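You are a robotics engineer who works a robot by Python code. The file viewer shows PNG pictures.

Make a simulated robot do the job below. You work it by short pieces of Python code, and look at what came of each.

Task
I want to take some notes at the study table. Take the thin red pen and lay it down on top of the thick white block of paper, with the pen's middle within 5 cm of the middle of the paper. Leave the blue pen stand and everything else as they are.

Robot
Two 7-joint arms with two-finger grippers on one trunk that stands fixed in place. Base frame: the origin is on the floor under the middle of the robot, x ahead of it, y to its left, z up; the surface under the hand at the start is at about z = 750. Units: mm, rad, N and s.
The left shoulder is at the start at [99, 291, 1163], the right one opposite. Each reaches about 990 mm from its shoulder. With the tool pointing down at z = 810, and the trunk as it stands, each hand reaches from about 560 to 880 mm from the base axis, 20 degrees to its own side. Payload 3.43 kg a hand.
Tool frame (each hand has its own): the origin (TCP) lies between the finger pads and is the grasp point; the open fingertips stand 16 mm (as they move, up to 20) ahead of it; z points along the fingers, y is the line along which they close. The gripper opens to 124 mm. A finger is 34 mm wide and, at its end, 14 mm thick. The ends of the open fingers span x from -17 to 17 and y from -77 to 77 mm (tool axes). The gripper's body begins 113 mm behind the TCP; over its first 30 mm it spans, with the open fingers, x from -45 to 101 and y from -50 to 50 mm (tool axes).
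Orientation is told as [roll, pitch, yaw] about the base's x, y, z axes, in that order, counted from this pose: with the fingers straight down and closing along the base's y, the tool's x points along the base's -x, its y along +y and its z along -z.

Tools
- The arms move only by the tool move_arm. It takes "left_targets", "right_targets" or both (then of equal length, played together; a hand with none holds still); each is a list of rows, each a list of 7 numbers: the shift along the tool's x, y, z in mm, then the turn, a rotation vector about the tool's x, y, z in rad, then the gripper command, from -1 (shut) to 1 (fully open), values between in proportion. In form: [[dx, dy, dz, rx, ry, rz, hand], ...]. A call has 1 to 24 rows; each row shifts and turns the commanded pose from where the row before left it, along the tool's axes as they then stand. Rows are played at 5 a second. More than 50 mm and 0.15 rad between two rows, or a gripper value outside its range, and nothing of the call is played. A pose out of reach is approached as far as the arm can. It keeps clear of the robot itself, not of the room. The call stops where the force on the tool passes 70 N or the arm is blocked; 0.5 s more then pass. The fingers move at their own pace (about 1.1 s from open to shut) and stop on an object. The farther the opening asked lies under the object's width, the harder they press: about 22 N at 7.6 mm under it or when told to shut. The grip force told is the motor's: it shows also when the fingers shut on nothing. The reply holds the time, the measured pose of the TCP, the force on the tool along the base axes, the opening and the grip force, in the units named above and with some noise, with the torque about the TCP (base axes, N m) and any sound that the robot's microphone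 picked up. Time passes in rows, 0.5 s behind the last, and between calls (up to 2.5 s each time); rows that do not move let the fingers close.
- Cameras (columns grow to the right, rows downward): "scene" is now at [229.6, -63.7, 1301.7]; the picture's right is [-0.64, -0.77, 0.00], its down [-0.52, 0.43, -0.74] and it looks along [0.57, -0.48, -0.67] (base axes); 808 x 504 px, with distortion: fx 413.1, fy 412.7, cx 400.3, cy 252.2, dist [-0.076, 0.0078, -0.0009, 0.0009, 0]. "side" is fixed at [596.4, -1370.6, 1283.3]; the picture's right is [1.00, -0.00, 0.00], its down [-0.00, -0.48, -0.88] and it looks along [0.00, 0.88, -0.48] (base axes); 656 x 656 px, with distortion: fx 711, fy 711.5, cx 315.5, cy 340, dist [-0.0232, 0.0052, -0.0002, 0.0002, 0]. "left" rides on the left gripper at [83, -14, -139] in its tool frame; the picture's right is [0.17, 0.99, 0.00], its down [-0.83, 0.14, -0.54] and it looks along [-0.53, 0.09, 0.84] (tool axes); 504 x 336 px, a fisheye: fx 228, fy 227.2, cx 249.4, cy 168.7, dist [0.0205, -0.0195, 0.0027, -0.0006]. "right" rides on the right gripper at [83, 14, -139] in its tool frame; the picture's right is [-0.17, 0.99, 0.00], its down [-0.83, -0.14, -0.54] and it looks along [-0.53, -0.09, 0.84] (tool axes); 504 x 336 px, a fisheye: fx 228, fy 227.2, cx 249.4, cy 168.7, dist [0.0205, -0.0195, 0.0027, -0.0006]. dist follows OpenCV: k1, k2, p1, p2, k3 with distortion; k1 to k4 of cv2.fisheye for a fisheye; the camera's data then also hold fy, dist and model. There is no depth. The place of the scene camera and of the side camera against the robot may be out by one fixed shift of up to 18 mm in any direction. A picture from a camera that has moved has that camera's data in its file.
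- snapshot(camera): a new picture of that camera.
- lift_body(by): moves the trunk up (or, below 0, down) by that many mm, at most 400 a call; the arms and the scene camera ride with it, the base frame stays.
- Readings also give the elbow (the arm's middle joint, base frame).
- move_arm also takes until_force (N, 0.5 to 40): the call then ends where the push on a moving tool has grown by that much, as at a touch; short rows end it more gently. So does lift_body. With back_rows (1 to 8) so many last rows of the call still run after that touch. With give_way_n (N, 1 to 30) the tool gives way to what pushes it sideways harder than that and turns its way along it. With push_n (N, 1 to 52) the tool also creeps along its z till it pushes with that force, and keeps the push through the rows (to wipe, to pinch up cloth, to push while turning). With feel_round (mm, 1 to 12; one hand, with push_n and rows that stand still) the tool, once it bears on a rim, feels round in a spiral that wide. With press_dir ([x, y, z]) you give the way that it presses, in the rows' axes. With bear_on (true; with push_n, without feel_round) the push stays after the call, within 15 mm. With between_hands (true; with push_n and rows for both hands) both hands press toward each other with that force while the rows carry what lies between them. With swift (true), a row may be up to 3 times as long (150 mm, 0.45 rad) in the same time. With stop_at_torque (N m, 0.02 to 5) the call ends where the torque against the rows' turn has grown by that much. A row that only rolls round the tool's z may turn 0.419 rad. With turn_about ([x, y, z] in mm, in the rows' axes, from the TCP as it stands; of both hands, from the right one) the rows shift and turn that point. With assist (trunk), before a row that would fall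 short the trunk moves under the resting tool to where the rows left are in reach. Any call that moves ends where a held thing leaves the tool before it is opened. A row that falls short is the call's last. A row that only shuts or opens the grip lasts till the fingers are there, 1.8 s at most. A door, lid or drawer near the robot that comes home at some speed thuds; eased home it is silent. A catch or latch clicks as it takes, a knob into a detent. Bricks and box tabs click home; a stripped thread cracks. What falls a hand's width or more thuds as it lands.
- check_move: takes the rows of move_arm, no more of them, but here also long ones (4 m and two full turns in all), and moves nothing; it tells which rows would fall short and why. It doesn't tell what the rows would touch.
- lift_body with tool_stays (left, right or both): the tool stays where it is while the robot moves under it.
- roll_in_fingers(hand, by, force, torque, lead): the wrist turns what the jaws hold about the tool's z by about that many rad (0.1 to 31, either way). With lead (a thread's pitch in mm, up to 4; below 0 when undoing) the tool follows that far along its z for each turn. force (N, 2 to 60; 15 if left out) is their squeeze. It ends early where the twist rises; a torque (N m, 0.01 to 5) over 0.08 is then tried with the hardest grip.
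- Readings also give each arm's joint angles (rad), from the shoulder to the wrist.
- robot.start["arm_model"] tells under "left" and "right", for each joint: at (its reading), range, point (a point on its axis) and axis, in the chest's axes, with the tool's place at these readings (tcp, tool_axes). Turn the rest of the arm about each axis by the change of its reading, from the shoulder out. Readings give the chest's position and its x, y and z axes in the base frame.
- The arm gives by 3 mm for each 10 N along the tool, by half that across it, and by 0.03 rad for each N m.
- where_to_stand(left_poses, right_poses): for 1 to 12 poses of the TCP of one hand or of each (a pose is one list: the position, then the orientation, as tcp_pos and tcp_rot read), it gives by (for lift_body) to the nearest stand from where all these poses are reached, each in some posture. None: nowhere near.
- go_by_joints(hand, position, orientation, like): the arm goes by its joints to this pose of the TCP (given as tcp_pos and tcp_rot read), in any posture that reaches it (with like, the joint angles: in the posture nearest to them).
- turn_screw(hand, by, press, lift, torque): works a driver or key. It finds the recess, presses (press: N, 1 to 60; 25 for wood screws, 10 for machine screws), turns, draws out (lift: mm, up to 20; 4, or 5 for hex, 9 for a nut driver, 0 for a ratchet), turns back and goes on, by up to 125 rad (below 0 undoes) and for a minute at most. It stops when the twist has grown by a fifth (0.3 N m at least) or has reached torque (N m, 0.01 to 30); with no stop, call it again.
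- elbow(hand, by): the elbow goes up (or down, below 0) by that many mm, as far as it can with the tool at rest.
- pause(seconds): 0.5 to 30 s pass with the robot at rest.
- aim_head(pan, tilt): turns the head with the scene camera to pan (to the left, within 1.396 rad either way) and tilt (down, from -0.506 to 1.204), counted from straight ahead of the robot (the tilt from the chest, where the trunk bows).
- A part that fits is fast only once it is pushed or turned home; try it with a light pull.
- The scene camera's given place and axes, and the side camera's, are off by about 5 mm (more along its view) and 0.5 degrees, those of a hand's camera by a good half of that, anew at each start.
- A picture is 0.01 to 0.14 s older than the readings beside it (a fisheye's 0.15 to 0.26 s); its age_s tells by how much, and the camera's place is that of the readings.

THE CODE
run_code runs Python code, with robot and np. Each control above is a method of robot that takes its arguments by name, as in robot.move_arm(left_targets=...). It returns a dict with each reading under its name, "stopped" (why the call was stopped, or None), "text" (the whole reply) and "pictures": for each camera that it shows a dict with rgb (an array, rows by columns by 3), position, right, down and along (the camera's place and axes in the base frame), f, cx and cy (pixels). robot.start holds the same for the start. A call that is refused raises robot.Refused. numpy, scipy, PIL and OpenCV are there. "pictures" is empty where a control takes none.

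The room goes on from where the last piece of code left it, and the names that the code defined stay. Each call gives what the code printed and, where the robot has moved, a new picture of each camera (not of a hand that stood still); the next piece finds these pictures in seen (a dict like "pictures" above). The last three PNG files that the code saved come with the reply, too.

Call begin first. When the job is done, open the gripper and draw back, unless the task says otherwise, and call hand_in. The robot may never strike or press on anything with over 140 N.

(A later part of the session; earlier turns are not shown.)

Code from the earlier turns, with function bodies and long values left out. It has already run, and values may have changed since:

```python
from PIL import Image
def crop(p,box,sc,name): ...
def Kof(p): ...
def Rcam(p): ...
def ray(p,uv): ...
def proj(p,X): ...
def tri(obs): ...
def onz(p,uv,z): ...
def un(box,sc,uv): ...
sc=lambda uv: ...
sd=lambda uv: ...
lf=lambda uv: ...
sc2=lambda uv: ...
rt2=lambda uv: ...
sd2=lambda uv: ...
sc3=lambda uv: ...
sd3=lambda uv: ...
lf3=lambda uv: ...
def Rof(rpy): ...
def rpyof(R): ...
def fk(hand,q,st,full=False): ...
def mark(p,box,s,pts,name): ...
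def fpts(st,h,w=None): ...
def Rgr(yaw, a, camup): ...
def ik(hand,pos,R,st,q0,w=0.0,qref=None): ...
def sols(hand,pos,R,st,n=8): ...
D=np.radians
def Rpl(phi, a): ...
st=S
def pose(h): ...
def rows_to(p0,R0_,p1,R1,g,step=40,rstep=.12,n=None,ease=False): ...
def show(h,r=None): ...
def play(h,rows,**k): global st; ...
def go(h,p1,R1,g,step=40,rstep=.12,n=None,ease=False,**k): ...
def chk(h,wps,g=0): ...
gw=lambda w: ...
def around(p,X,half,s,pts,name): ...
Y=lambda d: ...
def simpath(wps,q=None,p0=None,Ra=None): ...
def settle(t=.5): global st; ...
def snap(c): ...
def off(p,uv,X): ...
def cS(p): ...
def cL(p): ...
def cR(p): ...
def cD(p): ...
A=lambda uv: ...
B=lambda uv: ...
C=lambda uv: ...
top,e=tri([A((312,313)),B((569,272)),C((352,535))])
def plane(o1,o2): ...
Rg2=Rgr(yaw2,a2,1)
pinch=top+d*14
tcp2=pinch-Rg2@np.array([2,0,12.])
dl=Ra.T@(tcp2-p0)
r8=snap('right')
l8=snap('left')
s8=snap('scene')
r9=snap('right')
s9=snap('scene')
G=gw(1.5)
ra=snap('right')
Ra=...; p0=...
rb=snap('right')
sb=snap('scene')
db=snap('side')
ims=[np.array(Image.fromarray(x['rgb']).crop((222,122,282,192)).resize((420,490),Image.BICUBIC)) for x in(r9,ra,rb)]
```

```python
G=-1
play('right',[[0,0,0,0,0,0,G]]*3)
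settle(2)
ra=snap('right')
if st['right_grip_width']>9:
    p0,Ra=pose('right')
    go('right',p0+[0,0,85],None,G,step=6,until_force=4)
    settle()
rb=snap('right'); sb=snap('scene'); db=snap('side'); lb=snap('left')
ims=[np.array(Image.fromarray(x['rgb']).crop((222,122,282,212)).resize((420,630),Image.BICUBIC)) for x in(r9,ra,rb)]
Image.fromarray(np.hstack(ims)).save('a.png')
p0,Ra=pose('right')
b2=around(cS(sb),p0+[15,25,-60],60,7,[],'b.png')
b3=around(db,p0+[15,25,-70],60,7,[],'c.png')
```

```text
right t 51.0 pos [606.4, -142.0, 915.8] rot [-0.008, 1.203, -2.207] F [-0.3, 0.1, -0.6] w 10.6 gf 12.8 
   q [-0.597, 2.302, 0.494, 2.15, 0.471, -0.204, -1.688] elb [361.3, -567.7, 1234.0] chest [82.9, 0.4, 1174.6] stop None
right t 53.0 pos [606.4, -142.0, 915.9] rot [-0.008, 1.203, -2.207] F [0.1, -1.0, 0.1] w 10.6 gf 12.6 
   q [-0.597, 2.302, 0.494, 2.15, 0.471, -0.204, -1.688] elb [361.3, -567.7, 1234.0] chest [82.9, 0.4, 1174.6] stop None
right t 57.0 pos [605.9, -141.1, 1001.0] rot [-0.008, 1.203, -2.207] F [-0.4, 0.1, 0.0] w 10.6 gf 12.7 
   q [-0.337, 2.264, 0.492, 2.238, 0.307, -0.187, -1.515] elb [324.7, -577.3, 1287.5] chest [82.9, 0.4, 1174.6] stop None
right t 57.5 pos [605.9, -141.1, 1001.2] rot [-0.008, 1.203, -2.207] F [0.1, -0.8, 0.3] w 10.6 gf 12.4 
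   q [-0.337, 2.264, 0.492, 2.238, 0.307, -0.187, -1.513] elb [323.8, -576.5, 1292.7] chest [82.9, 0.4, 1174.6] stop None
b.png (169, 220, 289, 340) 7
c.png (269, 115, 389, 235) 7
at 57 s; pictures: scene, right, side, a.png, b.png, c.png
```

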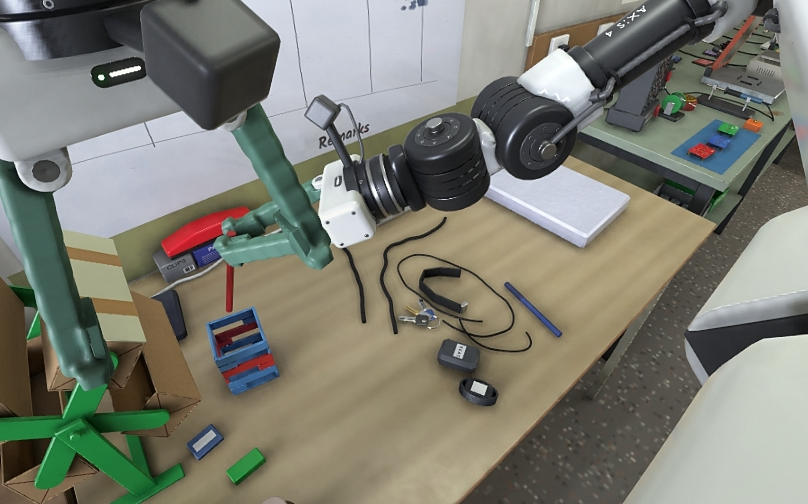

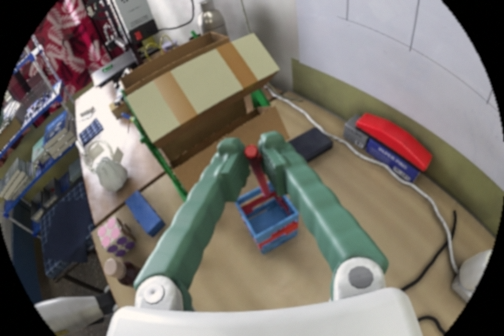

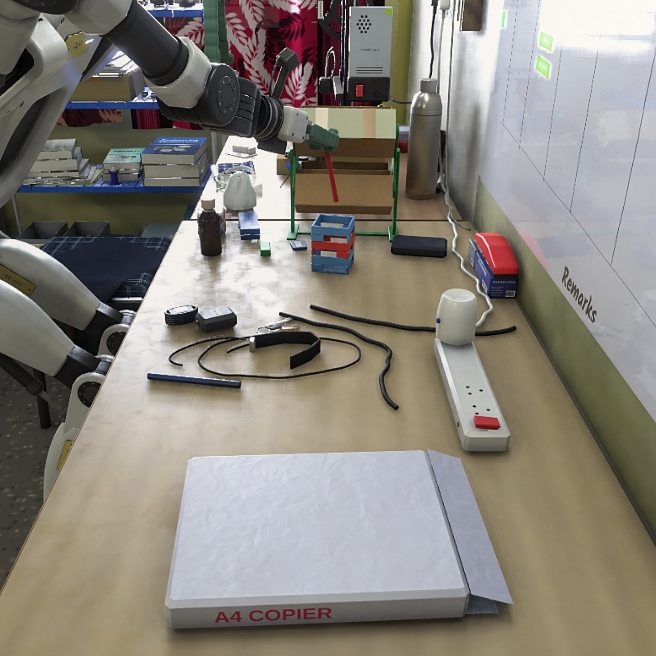

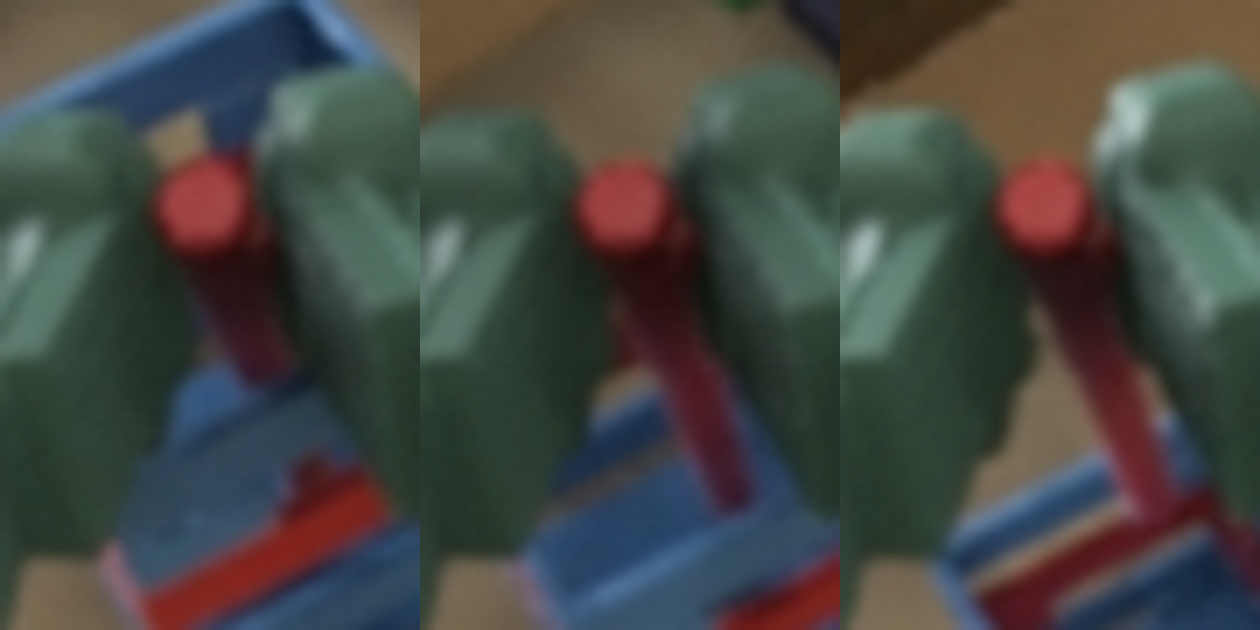

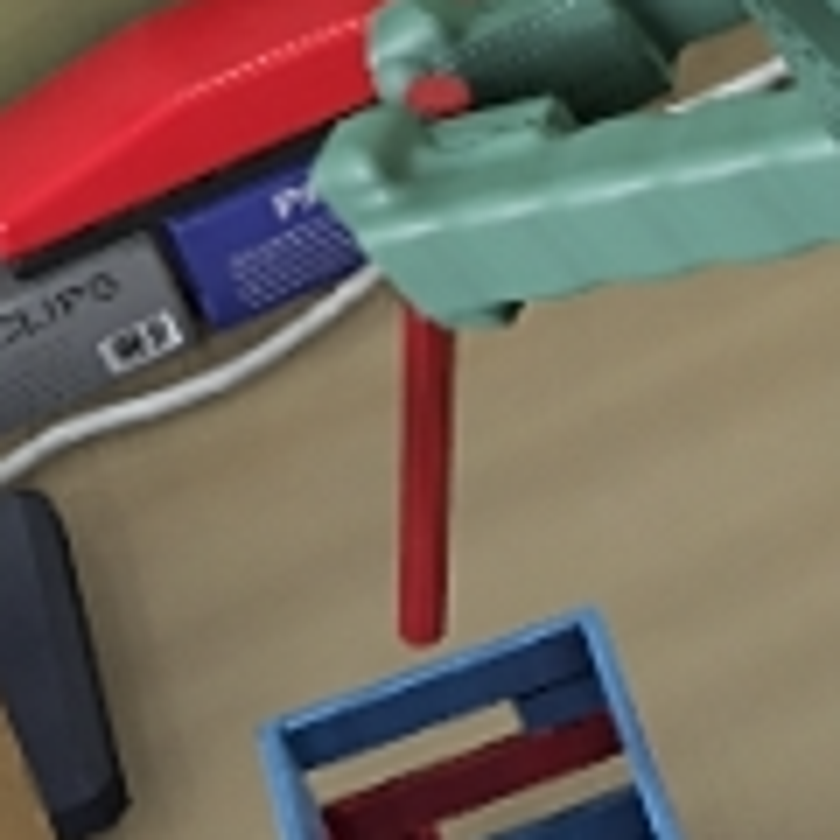

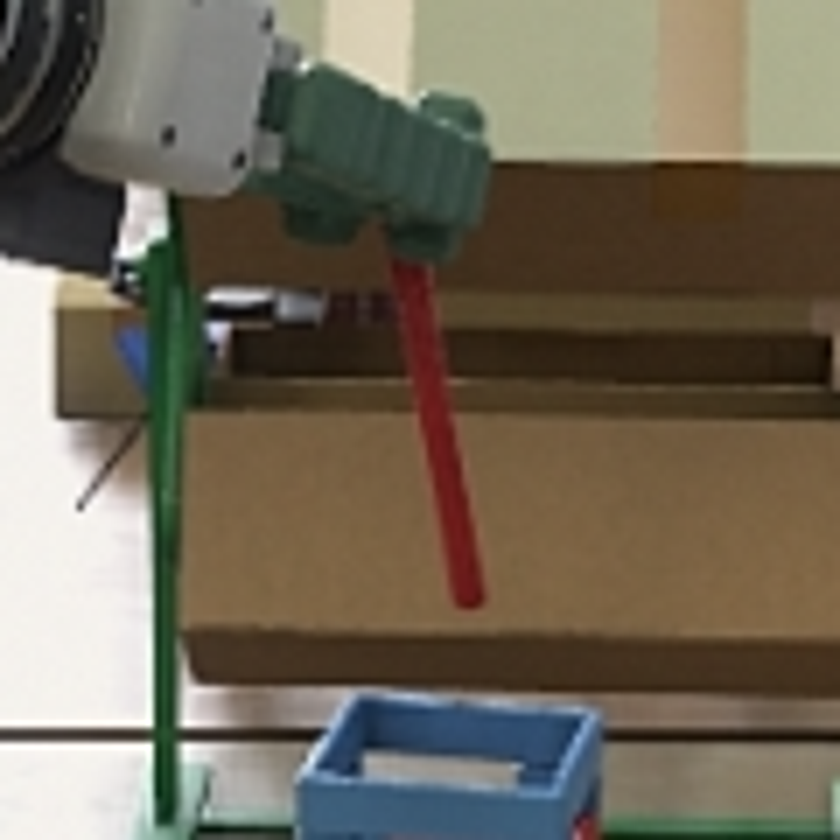

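```python
p0,Ra=pose('right')
A=lambda uv:(cR(rb),un((222,122),7,(uv[0]-840,uv[1])));B=lambda uv:(cS(sb),un(b2,7,uv));C=lambda uv:(cD(db),un(b3,7,uv))
T,e=tri([A((1045,207)),B((438,93))]);print('top',T,e,Ra.T@(T-p0))
E,e=tri([A((1155,510)),B((421,632)),C((470,600))]);print('tip',E,e,Ra.T@(E-p0))
E2,e=tri([B((421,632)),C((470,600))]);print('tip',E2,e,Ra.T@(E2-p0))
Tt=Ra.T@(T-p0);Et=Ra.T@(E-p0);dt=(Et-Tt)/np.linalg.norm(Et-Tt);print(dt,np.linalg.norm(Et-Tt))
def Rlay(phi,dt,dip=0):
    # tool orientation that puts pen direction dt at heading phi, dipping by dip; closing axis level
    e1=dt; e2=np.array([0,1.,0])-dt*dt[1]; e2/=np.linalg.norm(e2); e3=np.cross(e1,e2)
    w1_=np.array([np.cos(phi)*np.cos(dip),np.sin(phi)*np.cos(dip),-np.sin(dip)]); w2=np.array([-np.sin(phi),np.cos(phi),0]); w3=np.cross(w1_,w2)
    return np.stack([w1_,w2,w3],1)@np.stack([e1,e2,e3],0)
Mt=(Tt+Et)/2
pc=np.array([597,-824,792.])
for phi in(0,-20):
    Rl=Rlay(D(phi),dt); tp=pc-Rl@Mt; print(phi,tp,rpyof(Rl))
    carry=[([575,-260,1030],Rg2),([570,-400,1030],Rgr(D(30),D(35),1)),([560,-520,1010],Y(170)),([550,-620,980],Y(100)),([540,-720,940],Y(30)),(tp+[0,20,90],Rl),(tp,Rl)]
    chk('right',carry); simpath(carry)
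```

```text
top [ 608.8 -134.5 1013.6] [0.2, 0.2] [14.09905952 -1.57185441  2.11560735]
tip [ 633.7 -104.   882.9] [0.9, 0.8, 0.1] [-93.71951753   1.00464488  85.78917602]
tip [ 634.1 -103.6  882.9] [0.3, 0.3] [-93.5183792    1.09290246  86.31047629]
[-0.78986909  0.0188752   0.61298495] 136.50183148954457
0 [ 538.61832912 -822.61418267  802.31540188] [ 0.         -0.6599713  -0.01887632]
every row is in reach
[ 575. -260. 1030.] [ 0.1   1.88  0.22  2.25  0.04  0.14 -1.61] 0.0 [ 187. -655. 1255.]
[ 570. -400. 1030.] [ 0.47  2.2   0.08  2.18 -0.51  0.22 -1.1 ] 0.0 [ 164. -600. 1385.]
[ 560. -520. 1010.] [ 0.13  2.54  0.11  1.71 -0.83  0.73 -0.66] 0.0 [ 274. -507. 1431.]
[ 550. -620.  980.] [ 0.06  2.34  0.14  1.5  -1.05  0.67  0.22] 0.0 [ 269. -564. 1376.]
[ 540. -720.  940.] [-0.13  2.2   0.25  1.18 -1.19  0.64  1.09] 0.0 [ 279. -598. 1313.]
[ 539. -803.  892.] [ 0.32  1.33  0.64  1.31 -1.22 -0.06  1.15] 0.0 [ 103. -669. 1087.]
[ 539. -823.  802.] [ 0.41  1.29  0.35  1.17 -1.01  0.02  1.03] 0.0 [ 110. -664. 1064.]
-20 [ 542.61315213 -802.73005024  802.31540188] [-2.77555756e-17 -6.59971297e-01 -3.67942171e-01]
every row is in reach
[ 575. -260. 1030.] [ 0.1   1.88  0.22  2.25  0.04  0.14 -1.61] 0.0 [ 187. -655. 1255.]
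[ 570. -400. 1030.] [ 0.47  2.2   0.08  2.18 -0.51  0.22 -1.1 ] 0.0 [ 164. -600. 1385.]
[ 560. -520. 1010.] [ 0.13  2.54  0.11  1.71 -0.83  0.73 -0.66] 0.0 [ 274. -507. 1431.]
[ 550. -620.  980.] [ 0.06  2.34  0.14  1.5  -1.05  0.67  0.22] 0.0 [ 269. -564. 1376.]
[ 540. -720.  940.] [-0.13  2.2   0.25  1.18 -1.19  0.64  1.09] 0.0 [ 279. -598. 1313.]
[ 543. -783.  892.] [ 0.31  1.28  0.65  1.58 -1.22 -0.39  1.62] 0.0 [  96. -665. 1067.]
[ 543. -803.  802.] [ 0.32  1.2   0.47  1.45 -0.98 -0.38  1.43] 0.0 [  91. -654. 1033.]
at 57 s; pictures: scene, side
```

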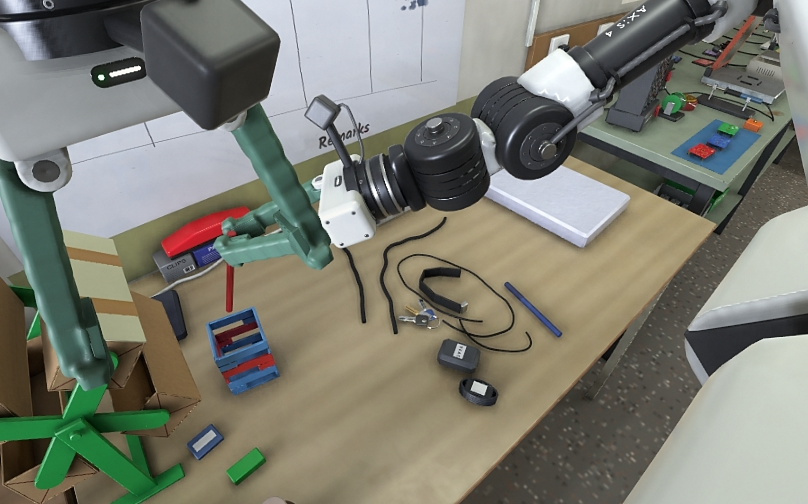

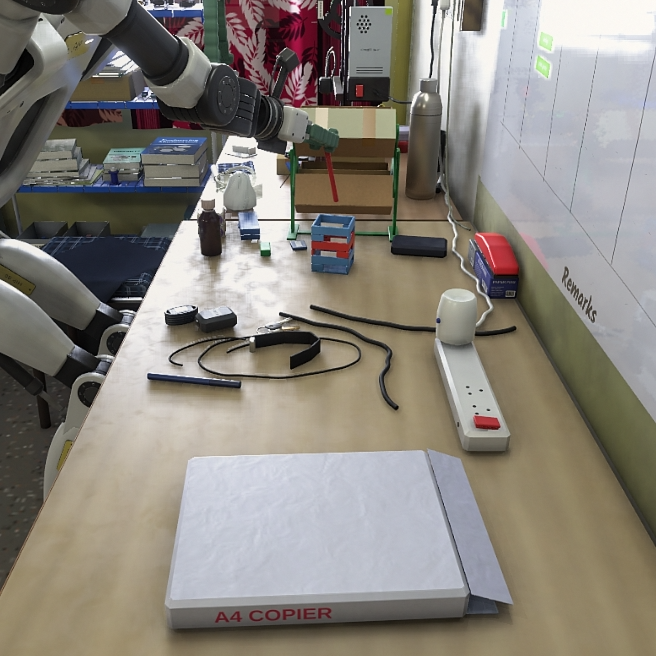

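```python
shots=[rb]
for p1,R1 in [([575,-260,1015],Rg2),([570,-400,1000],Rgr(D(30),D(35),1)),([560,-520,985],Y(170))]:
    go('right',p1,R1,G,step=14,rstep=.06)
    shots.append(snap('right'))
    if st['stopped'] or st['right_grip_width']<9: break
Image.fromarray(np.hstack([np.array(Image.fromarray(x['rgb']).crop((227,122,287,212)).resize((300,450),Image.BICUBIC)) for x in shots])).save('a.png')
```

```text
right t 59.7 pos [573.9, -260.2, 1016.9] rot [-0.01, 1.203, -2.207] F [-0.2, 0.2, -0.4] w 10.6 gf 12.7 
   q [0.042, 1.881, 0.227, 2.244, 0.073, 0.136, -1.634] elb [191.5, -654.0, 1252.7] chest [82.8, 0.4, 1174.6] stop None
right t 62.7 pos [570.4, -401.4, 997.9] rot [0.002, 0.62, -2.622] F [0.0, 0.3, 0.0] w 10.6 gf 12.7 
   q [0.396, 2.149, 0.093, 2.196, -0.508, 0.136, -1.136] elb [173.8, -612.3, 1364.6] chest [82.8, 0.2, 1174.6] stop None
right t 66.4 pos [560.8, -517.3, 983.7] rot [0.0, -0.002, 2.973] F [-0.1, -0.2, 0.0] w 10.6 gf 11.8 
   q [0.045, 2.405, 0.29, 1.698, -1.023, 0.614, -0.73] elb [281.2, -544.0, 1392.6] chest [83.0, 0.6, 1174.7] stop None
at 66 s; pictures: scene, right, side, a.png
```

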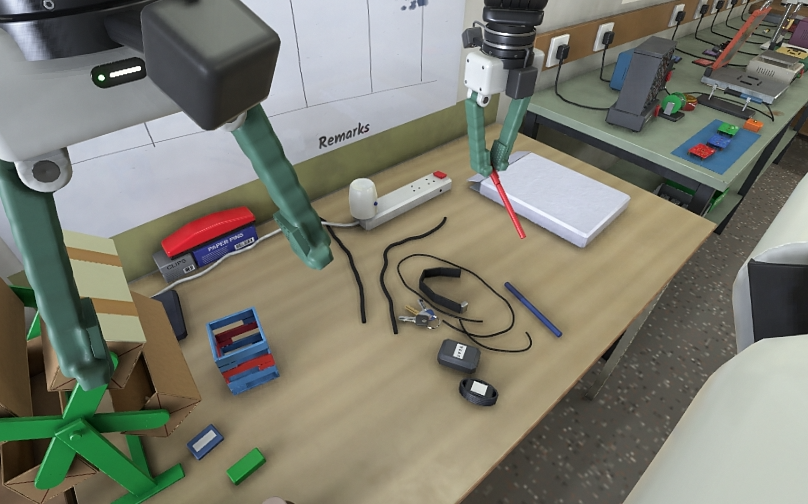

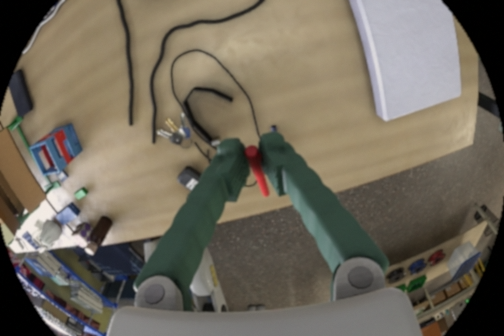

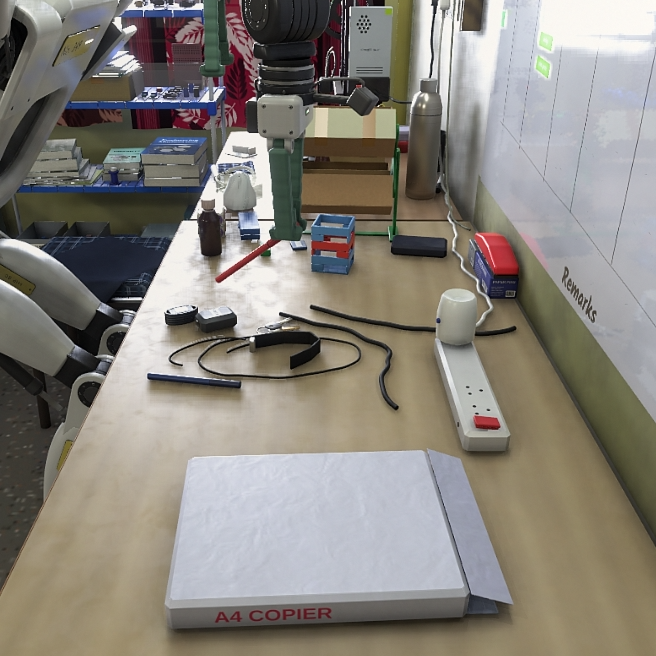

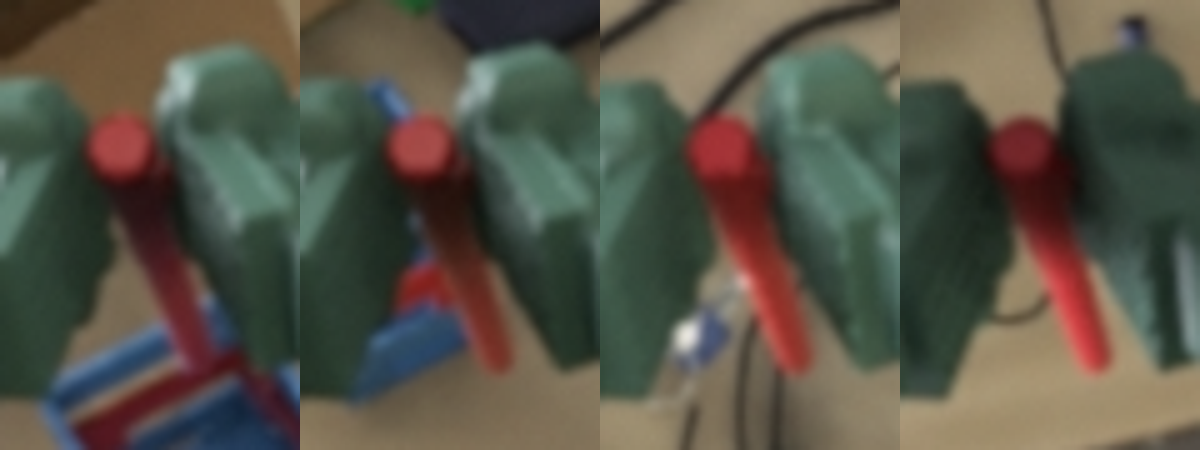

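```python
Rl=Rlay(D(2),dt); tp=pc-Rl@Mt
shots=[]
for p1,R1 in [([550,-620,970],Y(100)),([540,-730,950],Y(30)),(tp+[0,0,70],Rl)]:
    go('right',p1,R1,G,step=14,rstep=.06)
    shots.append(snap('right'))
    if st['stopped'] or st['right_grip_width']<9: break
settle()
Image.fromarray(np.hstack([np.array(Image.fromarray(x['rgb']).crop((227,122,287,212)).resize((300,450),Image.BICUBIC)) for x in shots])).save('a.png')
rc=snap('right');sc_=snap('scene');dc=snap('side')
p0,Ra=pose('right')
pts=[p0+Ra@Tt,p0+Ra@Et]
b2=around(dc,p0+Ra@Mt,90,5,pts,'b.png')
b3=around(cS(sc_),p0+Ra@Mt,70,6,pts,'c.png')
```

```text
right t 71.0 pos [549.3, -621.7, 969.6] rot [0.002, 0.0, 1.735] F [0.0, -0.5, 0.4] w 10.6 gf 12.4 
   q [-0.005, 2.241, 0.319, 1.471, -1.215, 0.571, 0.154] elb [265.3, -585.2, 1345.8] chest [83.2, 0.5, 1174.1] stop None
right t 75.6 pos [541.4, -728.5, 952.3] rot [0.0, -0.001, 0.53] F [-0.3, 0.8, -0.7] w 10.0 gf 12.4 
   q [-0.157, 2.192, 0.307, 1.103, -1.262, 0.634, 1.011] elb [281.6, -598.0, 1308.1] chest [82.8, 0.3, 1174.7] stop None
right t 78.8 pos [536.8, -826.2, 871.5] rot [-0.001, -0.66, 0.018] F [-0.2, 0.4, 0.1] w 10.0 gf 12.4 
   q [0.271, 1.401, 0.525, 1.197, -1.093, 0.089, 1.082] elb [109.3, -673.0, 1108.0] chest [82.9, 0.3, 1174.7] stop None
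right t 79.3 pos [537.0, -826.0, 871.5] rot [-0.003, -0.66, 0.018] F [0.3, 0.1, 0.1] w 10.0 gf 12.6 
   q [0.271, 1.4, 0.525, 1.199, -1.093, 0.087, 1.084] elb [109.3, -673.0, 1108.0] chest [82.9, 0.4, 1174.7] stop None
b.png (224, 363, 404, 543) 5
c.png (496, 88, 636, 228) 6
at 79 s; pictures: scene, right, side, a.png, b.png, c.png
```

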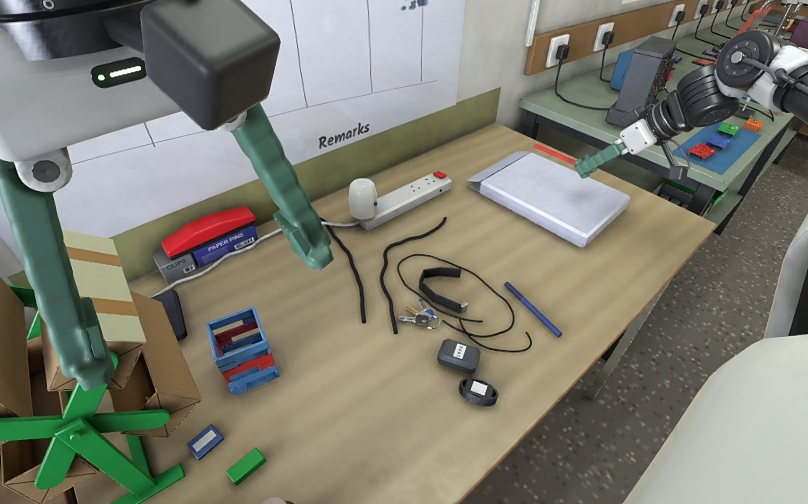

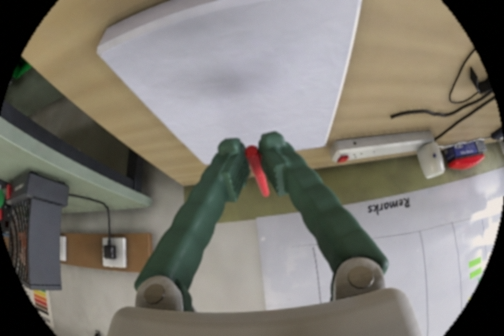

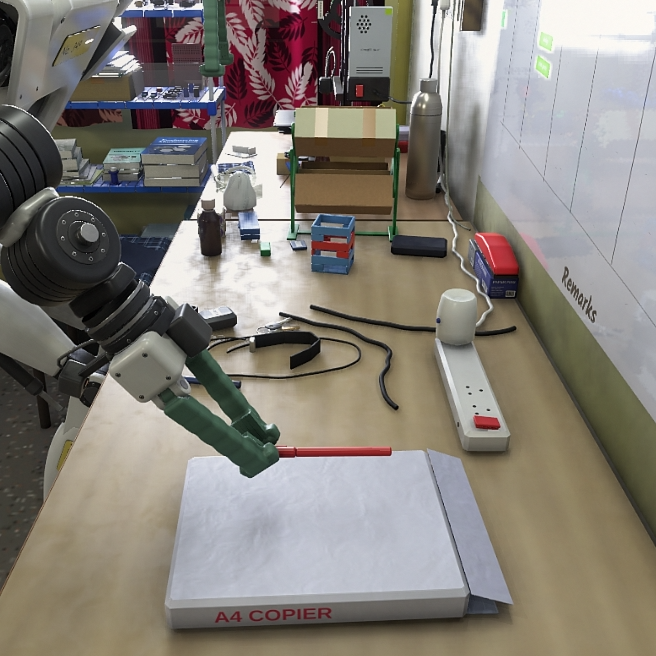

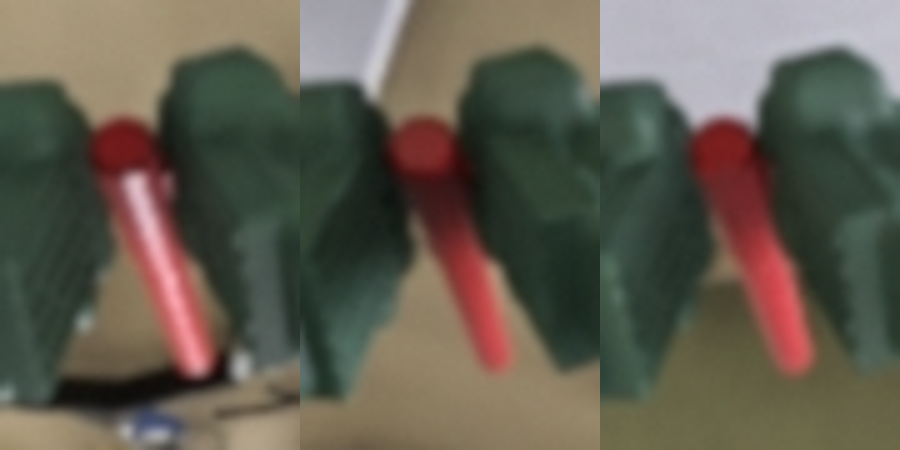

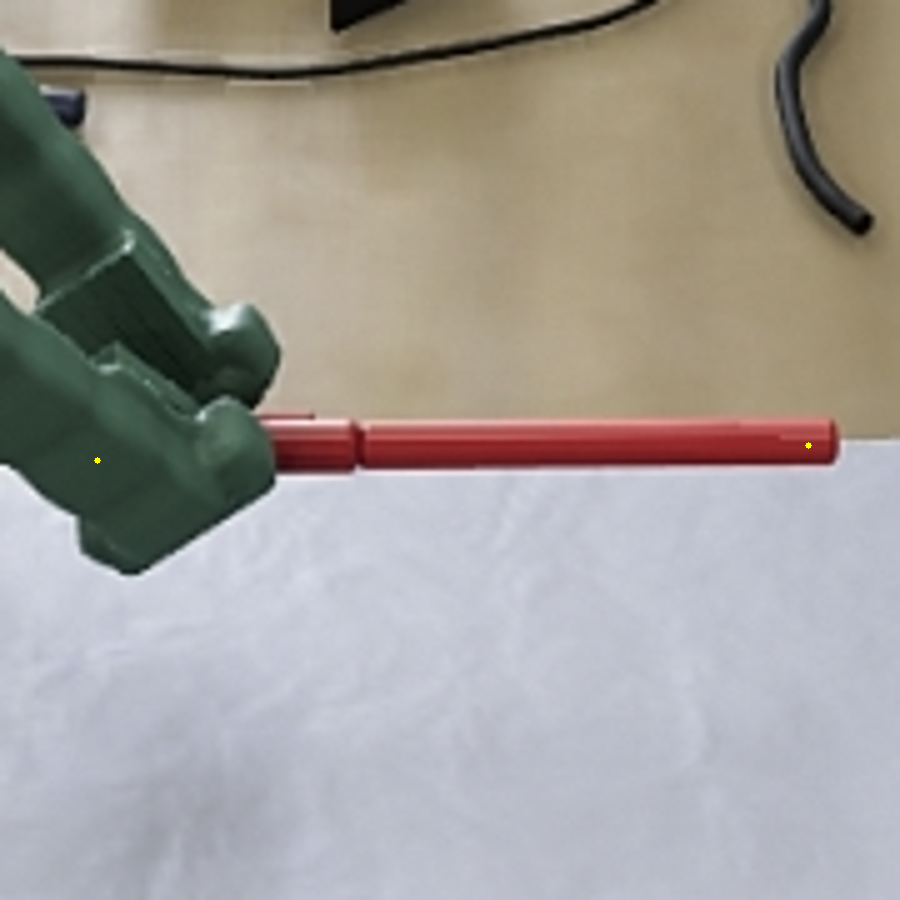

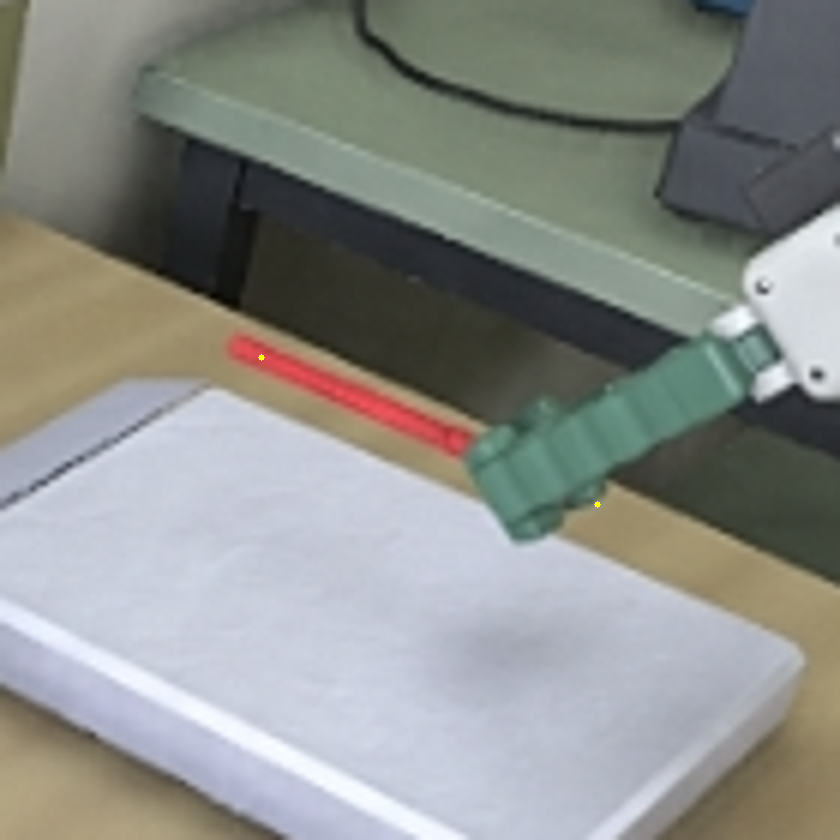

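```python
Rl2=Rlay(D(2),dt,D(4)); tp2=pc-Rl2@Mt; tp2[1]=-826; tp2[0]-=2
go('right',[tp2[0],tp2[1],826],Rl2,G,step=7,rstep=.02,until_force=3)
settle()
p0,Ra=pose('right')
go('right',[p0[0],p0[1],800],None,G,step=1.2,until_force=1.5)
settle(1); print(st['right_mean force'])
rc=snap('right');sc_=snap('scene');dc=snap('side')
p0,Ra=pose('right')
b2=around(dc,p0+Ra@Mt,90,5,[],'b.png')
b3=around(cS(sc_),p0+Ra@Mt,55,8,[],'c.png')
mark(rc,(200,110,310,220),8,[],'a.png')
```

```text
right t 81.5 pos [538.5, -825.7, 826.6] rot [0.0, -0.592, 0.016] F [-0.8, 0.8, 0.3] w 10.0 gf 12.5 
   q [0.414, 1.487, 0.11, 1.171, -0.916, 0.199, 1.183] elb [124.2, -676.3, 1133.2] chest [83.0, 0.3, 1177.6] stop None
right t 82.0 pos [538.5, -825.8, 826.5] rot [0.0, -0.592, 0.016] F [-0.2, -0.1, -0.3] w 10.0 gf 12.5 
   q [0.414, 1.485, 0.11, 1.171, -0.916, 0.199, 1.183] elb [124.2, -676.3, 1133.2] chest [83.0, 0.3, 1177.7] stop None
t: 86.3
left_tcp_pos: [428.9, -73.5, 1116.2]
left_tcp_rot: [0.0, -0.001, -0.001]
left_contact_force: [-0.2, 0.5, 0.3]
left_wrist_torque: [-0.01, 0.02, -0.01]
left_grip_width: 123.9
left_grasp_force: 0.1
left_joint angles: [2.927, -0.122, -1.569, 1.574, -1.457, 0.74, -2.972]
left_elbow: [376.7, 209.4, 1418.6]
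right_tcp_pos: [538.1, -826.0, 807.3]
right_tcp_rot: [0.0, -0.592, 0.016]
right_contact_force: [-0.8, -0.3, 0.6]
right_wrist_torque: [0.02, 0.01, 0.0]
right_grip_width: 10.0
right_grasp_force: 11.8
right_joint angles: [0.529, 1.473, -0.052, 1.154, -0.867, 0.209, 1.182]
right_elbow: [130.1, -674.3, 1124.5]
right joints allow a turn about the tool's z of: [2.269, -4.189]
trunk travel left (down, up): [-316.0, 275.0]
chest position: [83.0, 0.3, 1177.6]
chest axes: [[0.8202, 0.0, -0.572], [0.0, 1.0, 0.0], [0.572, 0.0, 0.8202]]
head pan, tilt: [-0.696, 0.737]
stopped in row 19 (right hand): the force on the tool changed by as much as was asked; the commanded pose now lies on the row's line, as far along as the tool got
right t 86.3 pos [538.1, -826.0, 807.3] rot [0.0, -0.592, 0.016] F [-0.8, -0.3, 0.6] w 10.0 gf 11.8 
   q [0.529, 1.473, -0.052, 1.154, -0.867, 0.209, 1.182] elb [130.1, -674.3, 1124.5] chest [83.0, 0.3, 1177.6] stop stopped in row 19 (right hand): the force on the tool changed by as much as was asked; the commanded pose now lies on the row's line, as far along as the tool got
right t 87.3 pos [538.2, -826.0, 807.3] rot [0.0, -0.592, 0.016] F [0.2, 1.0, 0.3] w 10.0 gf 12.4 
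   q [0.529, 1.473, -0.052, 1.154, -0.867, 0.209, 1.182] elb [130.1, -674.3, 1124.5] chest [83.0, 0.3, 1177.7] stop None
[-0.22, -0.33, 0.03]
b.png (224, 417, 404, 597) 5
c.png (502, 131, 612, 241) 8
at 87 s; pictures: scene, right, side, b.png, c.png, a.png
```

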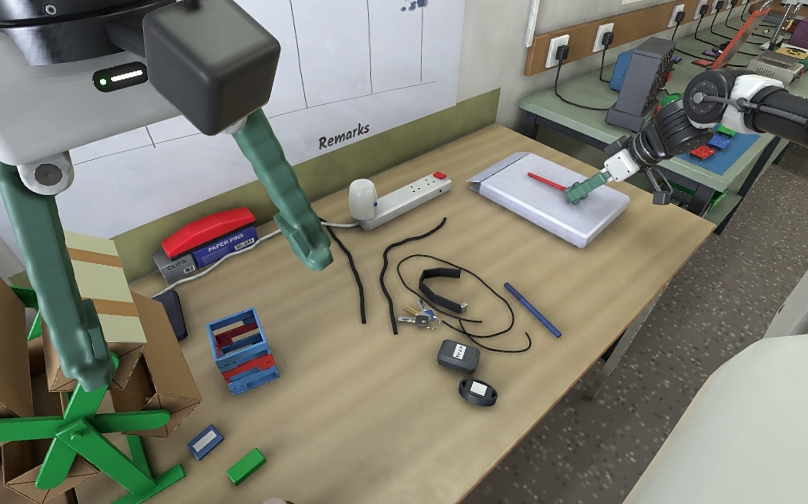

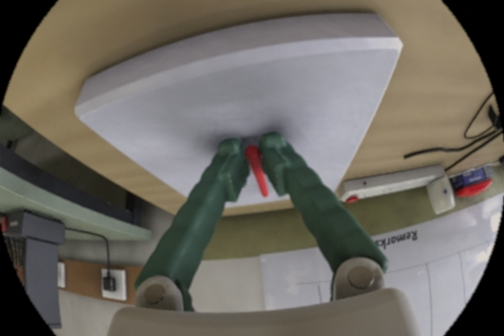

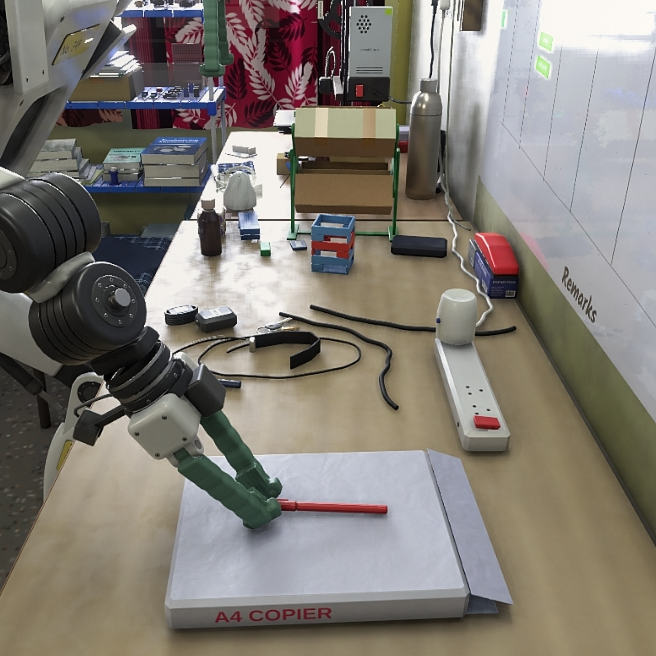

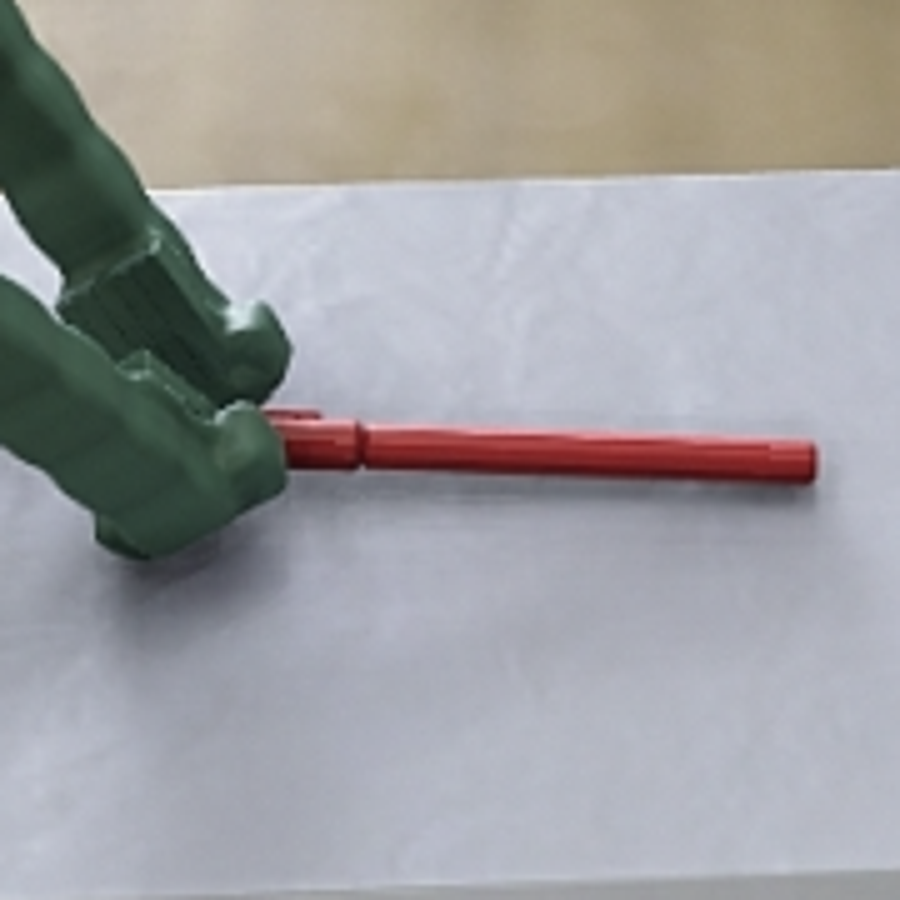

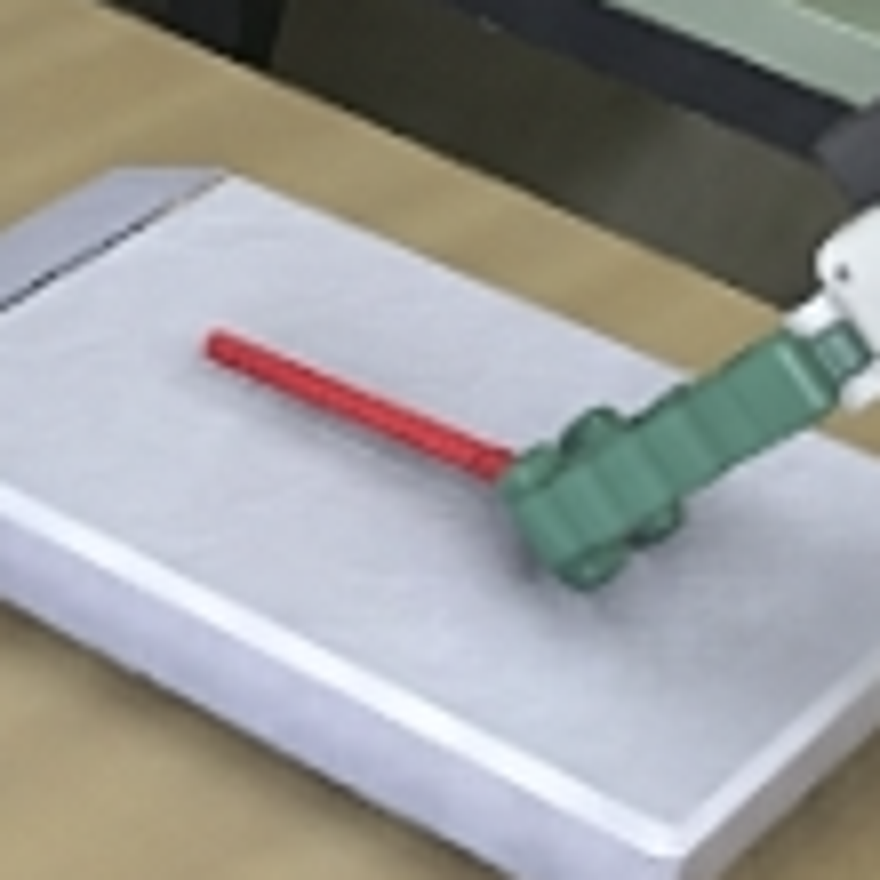

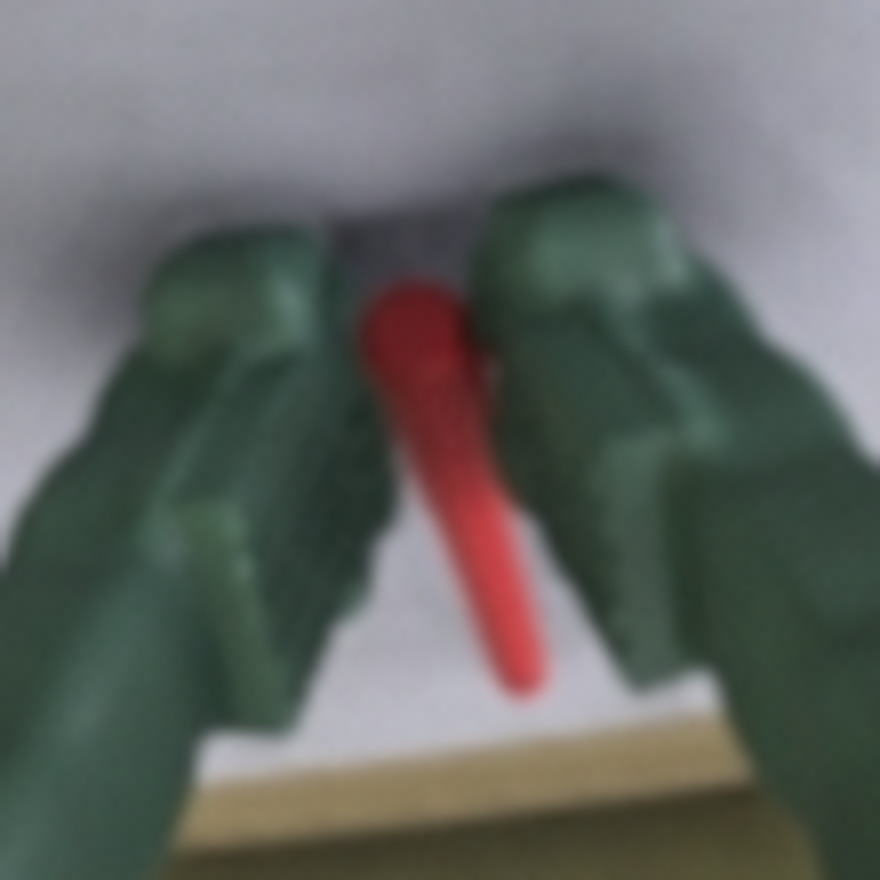

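```python
for i in range(4):
    p0,Ra=pose('right')
    dn=Ra.T@np.array([0,0,-1.])
    st=robot.move_arm(right_targets=[list(dn*1.0)+[0,0,0,G]]*2,until_force=3)
    stp=st['stopped']
    settle(1); print(st['right_mean force'],stp)
    if stp or st['right_mean force'][2]>1: break
rc2=snap('right');sc_=snap('scene');dc=snap('side')
p0,Ra=pose('right')
b2=around(dc,p0+Ra@Mt,90,5,[],'b.png')
Image.fromarray(np.hstack([np.array(Image.fromarray(x['rgb']).crop((222,122,287,212)).resize((520,720),Image.BICUBIC)) for x in (rc,rc2)])).save('a.png')
```

```text
right t 89.5 pos [538.2, -826.0, 807.3] rot [0.0, -0.592, 0.016] F [0.1, 0.8, -0.1] w 10.0 gf 12.0 
   q [0.531, 1.473, -0.052, 1.154, -0.867, 0.208, 1.182] elb [130.1, -674.3, 1124.5] chest [83.0, 0.3, 1177.7] stop None
[-0.31, 0.33, 0.14] stopped in row 2 (right hand): the force on the tool changed by as much as was asked; the commanded pose now lies on the row's line, as far along as the tool got
b.png (224, 417, 404, 597) 5
at 89 s; pictures: scene, side, b.png, a.png
```

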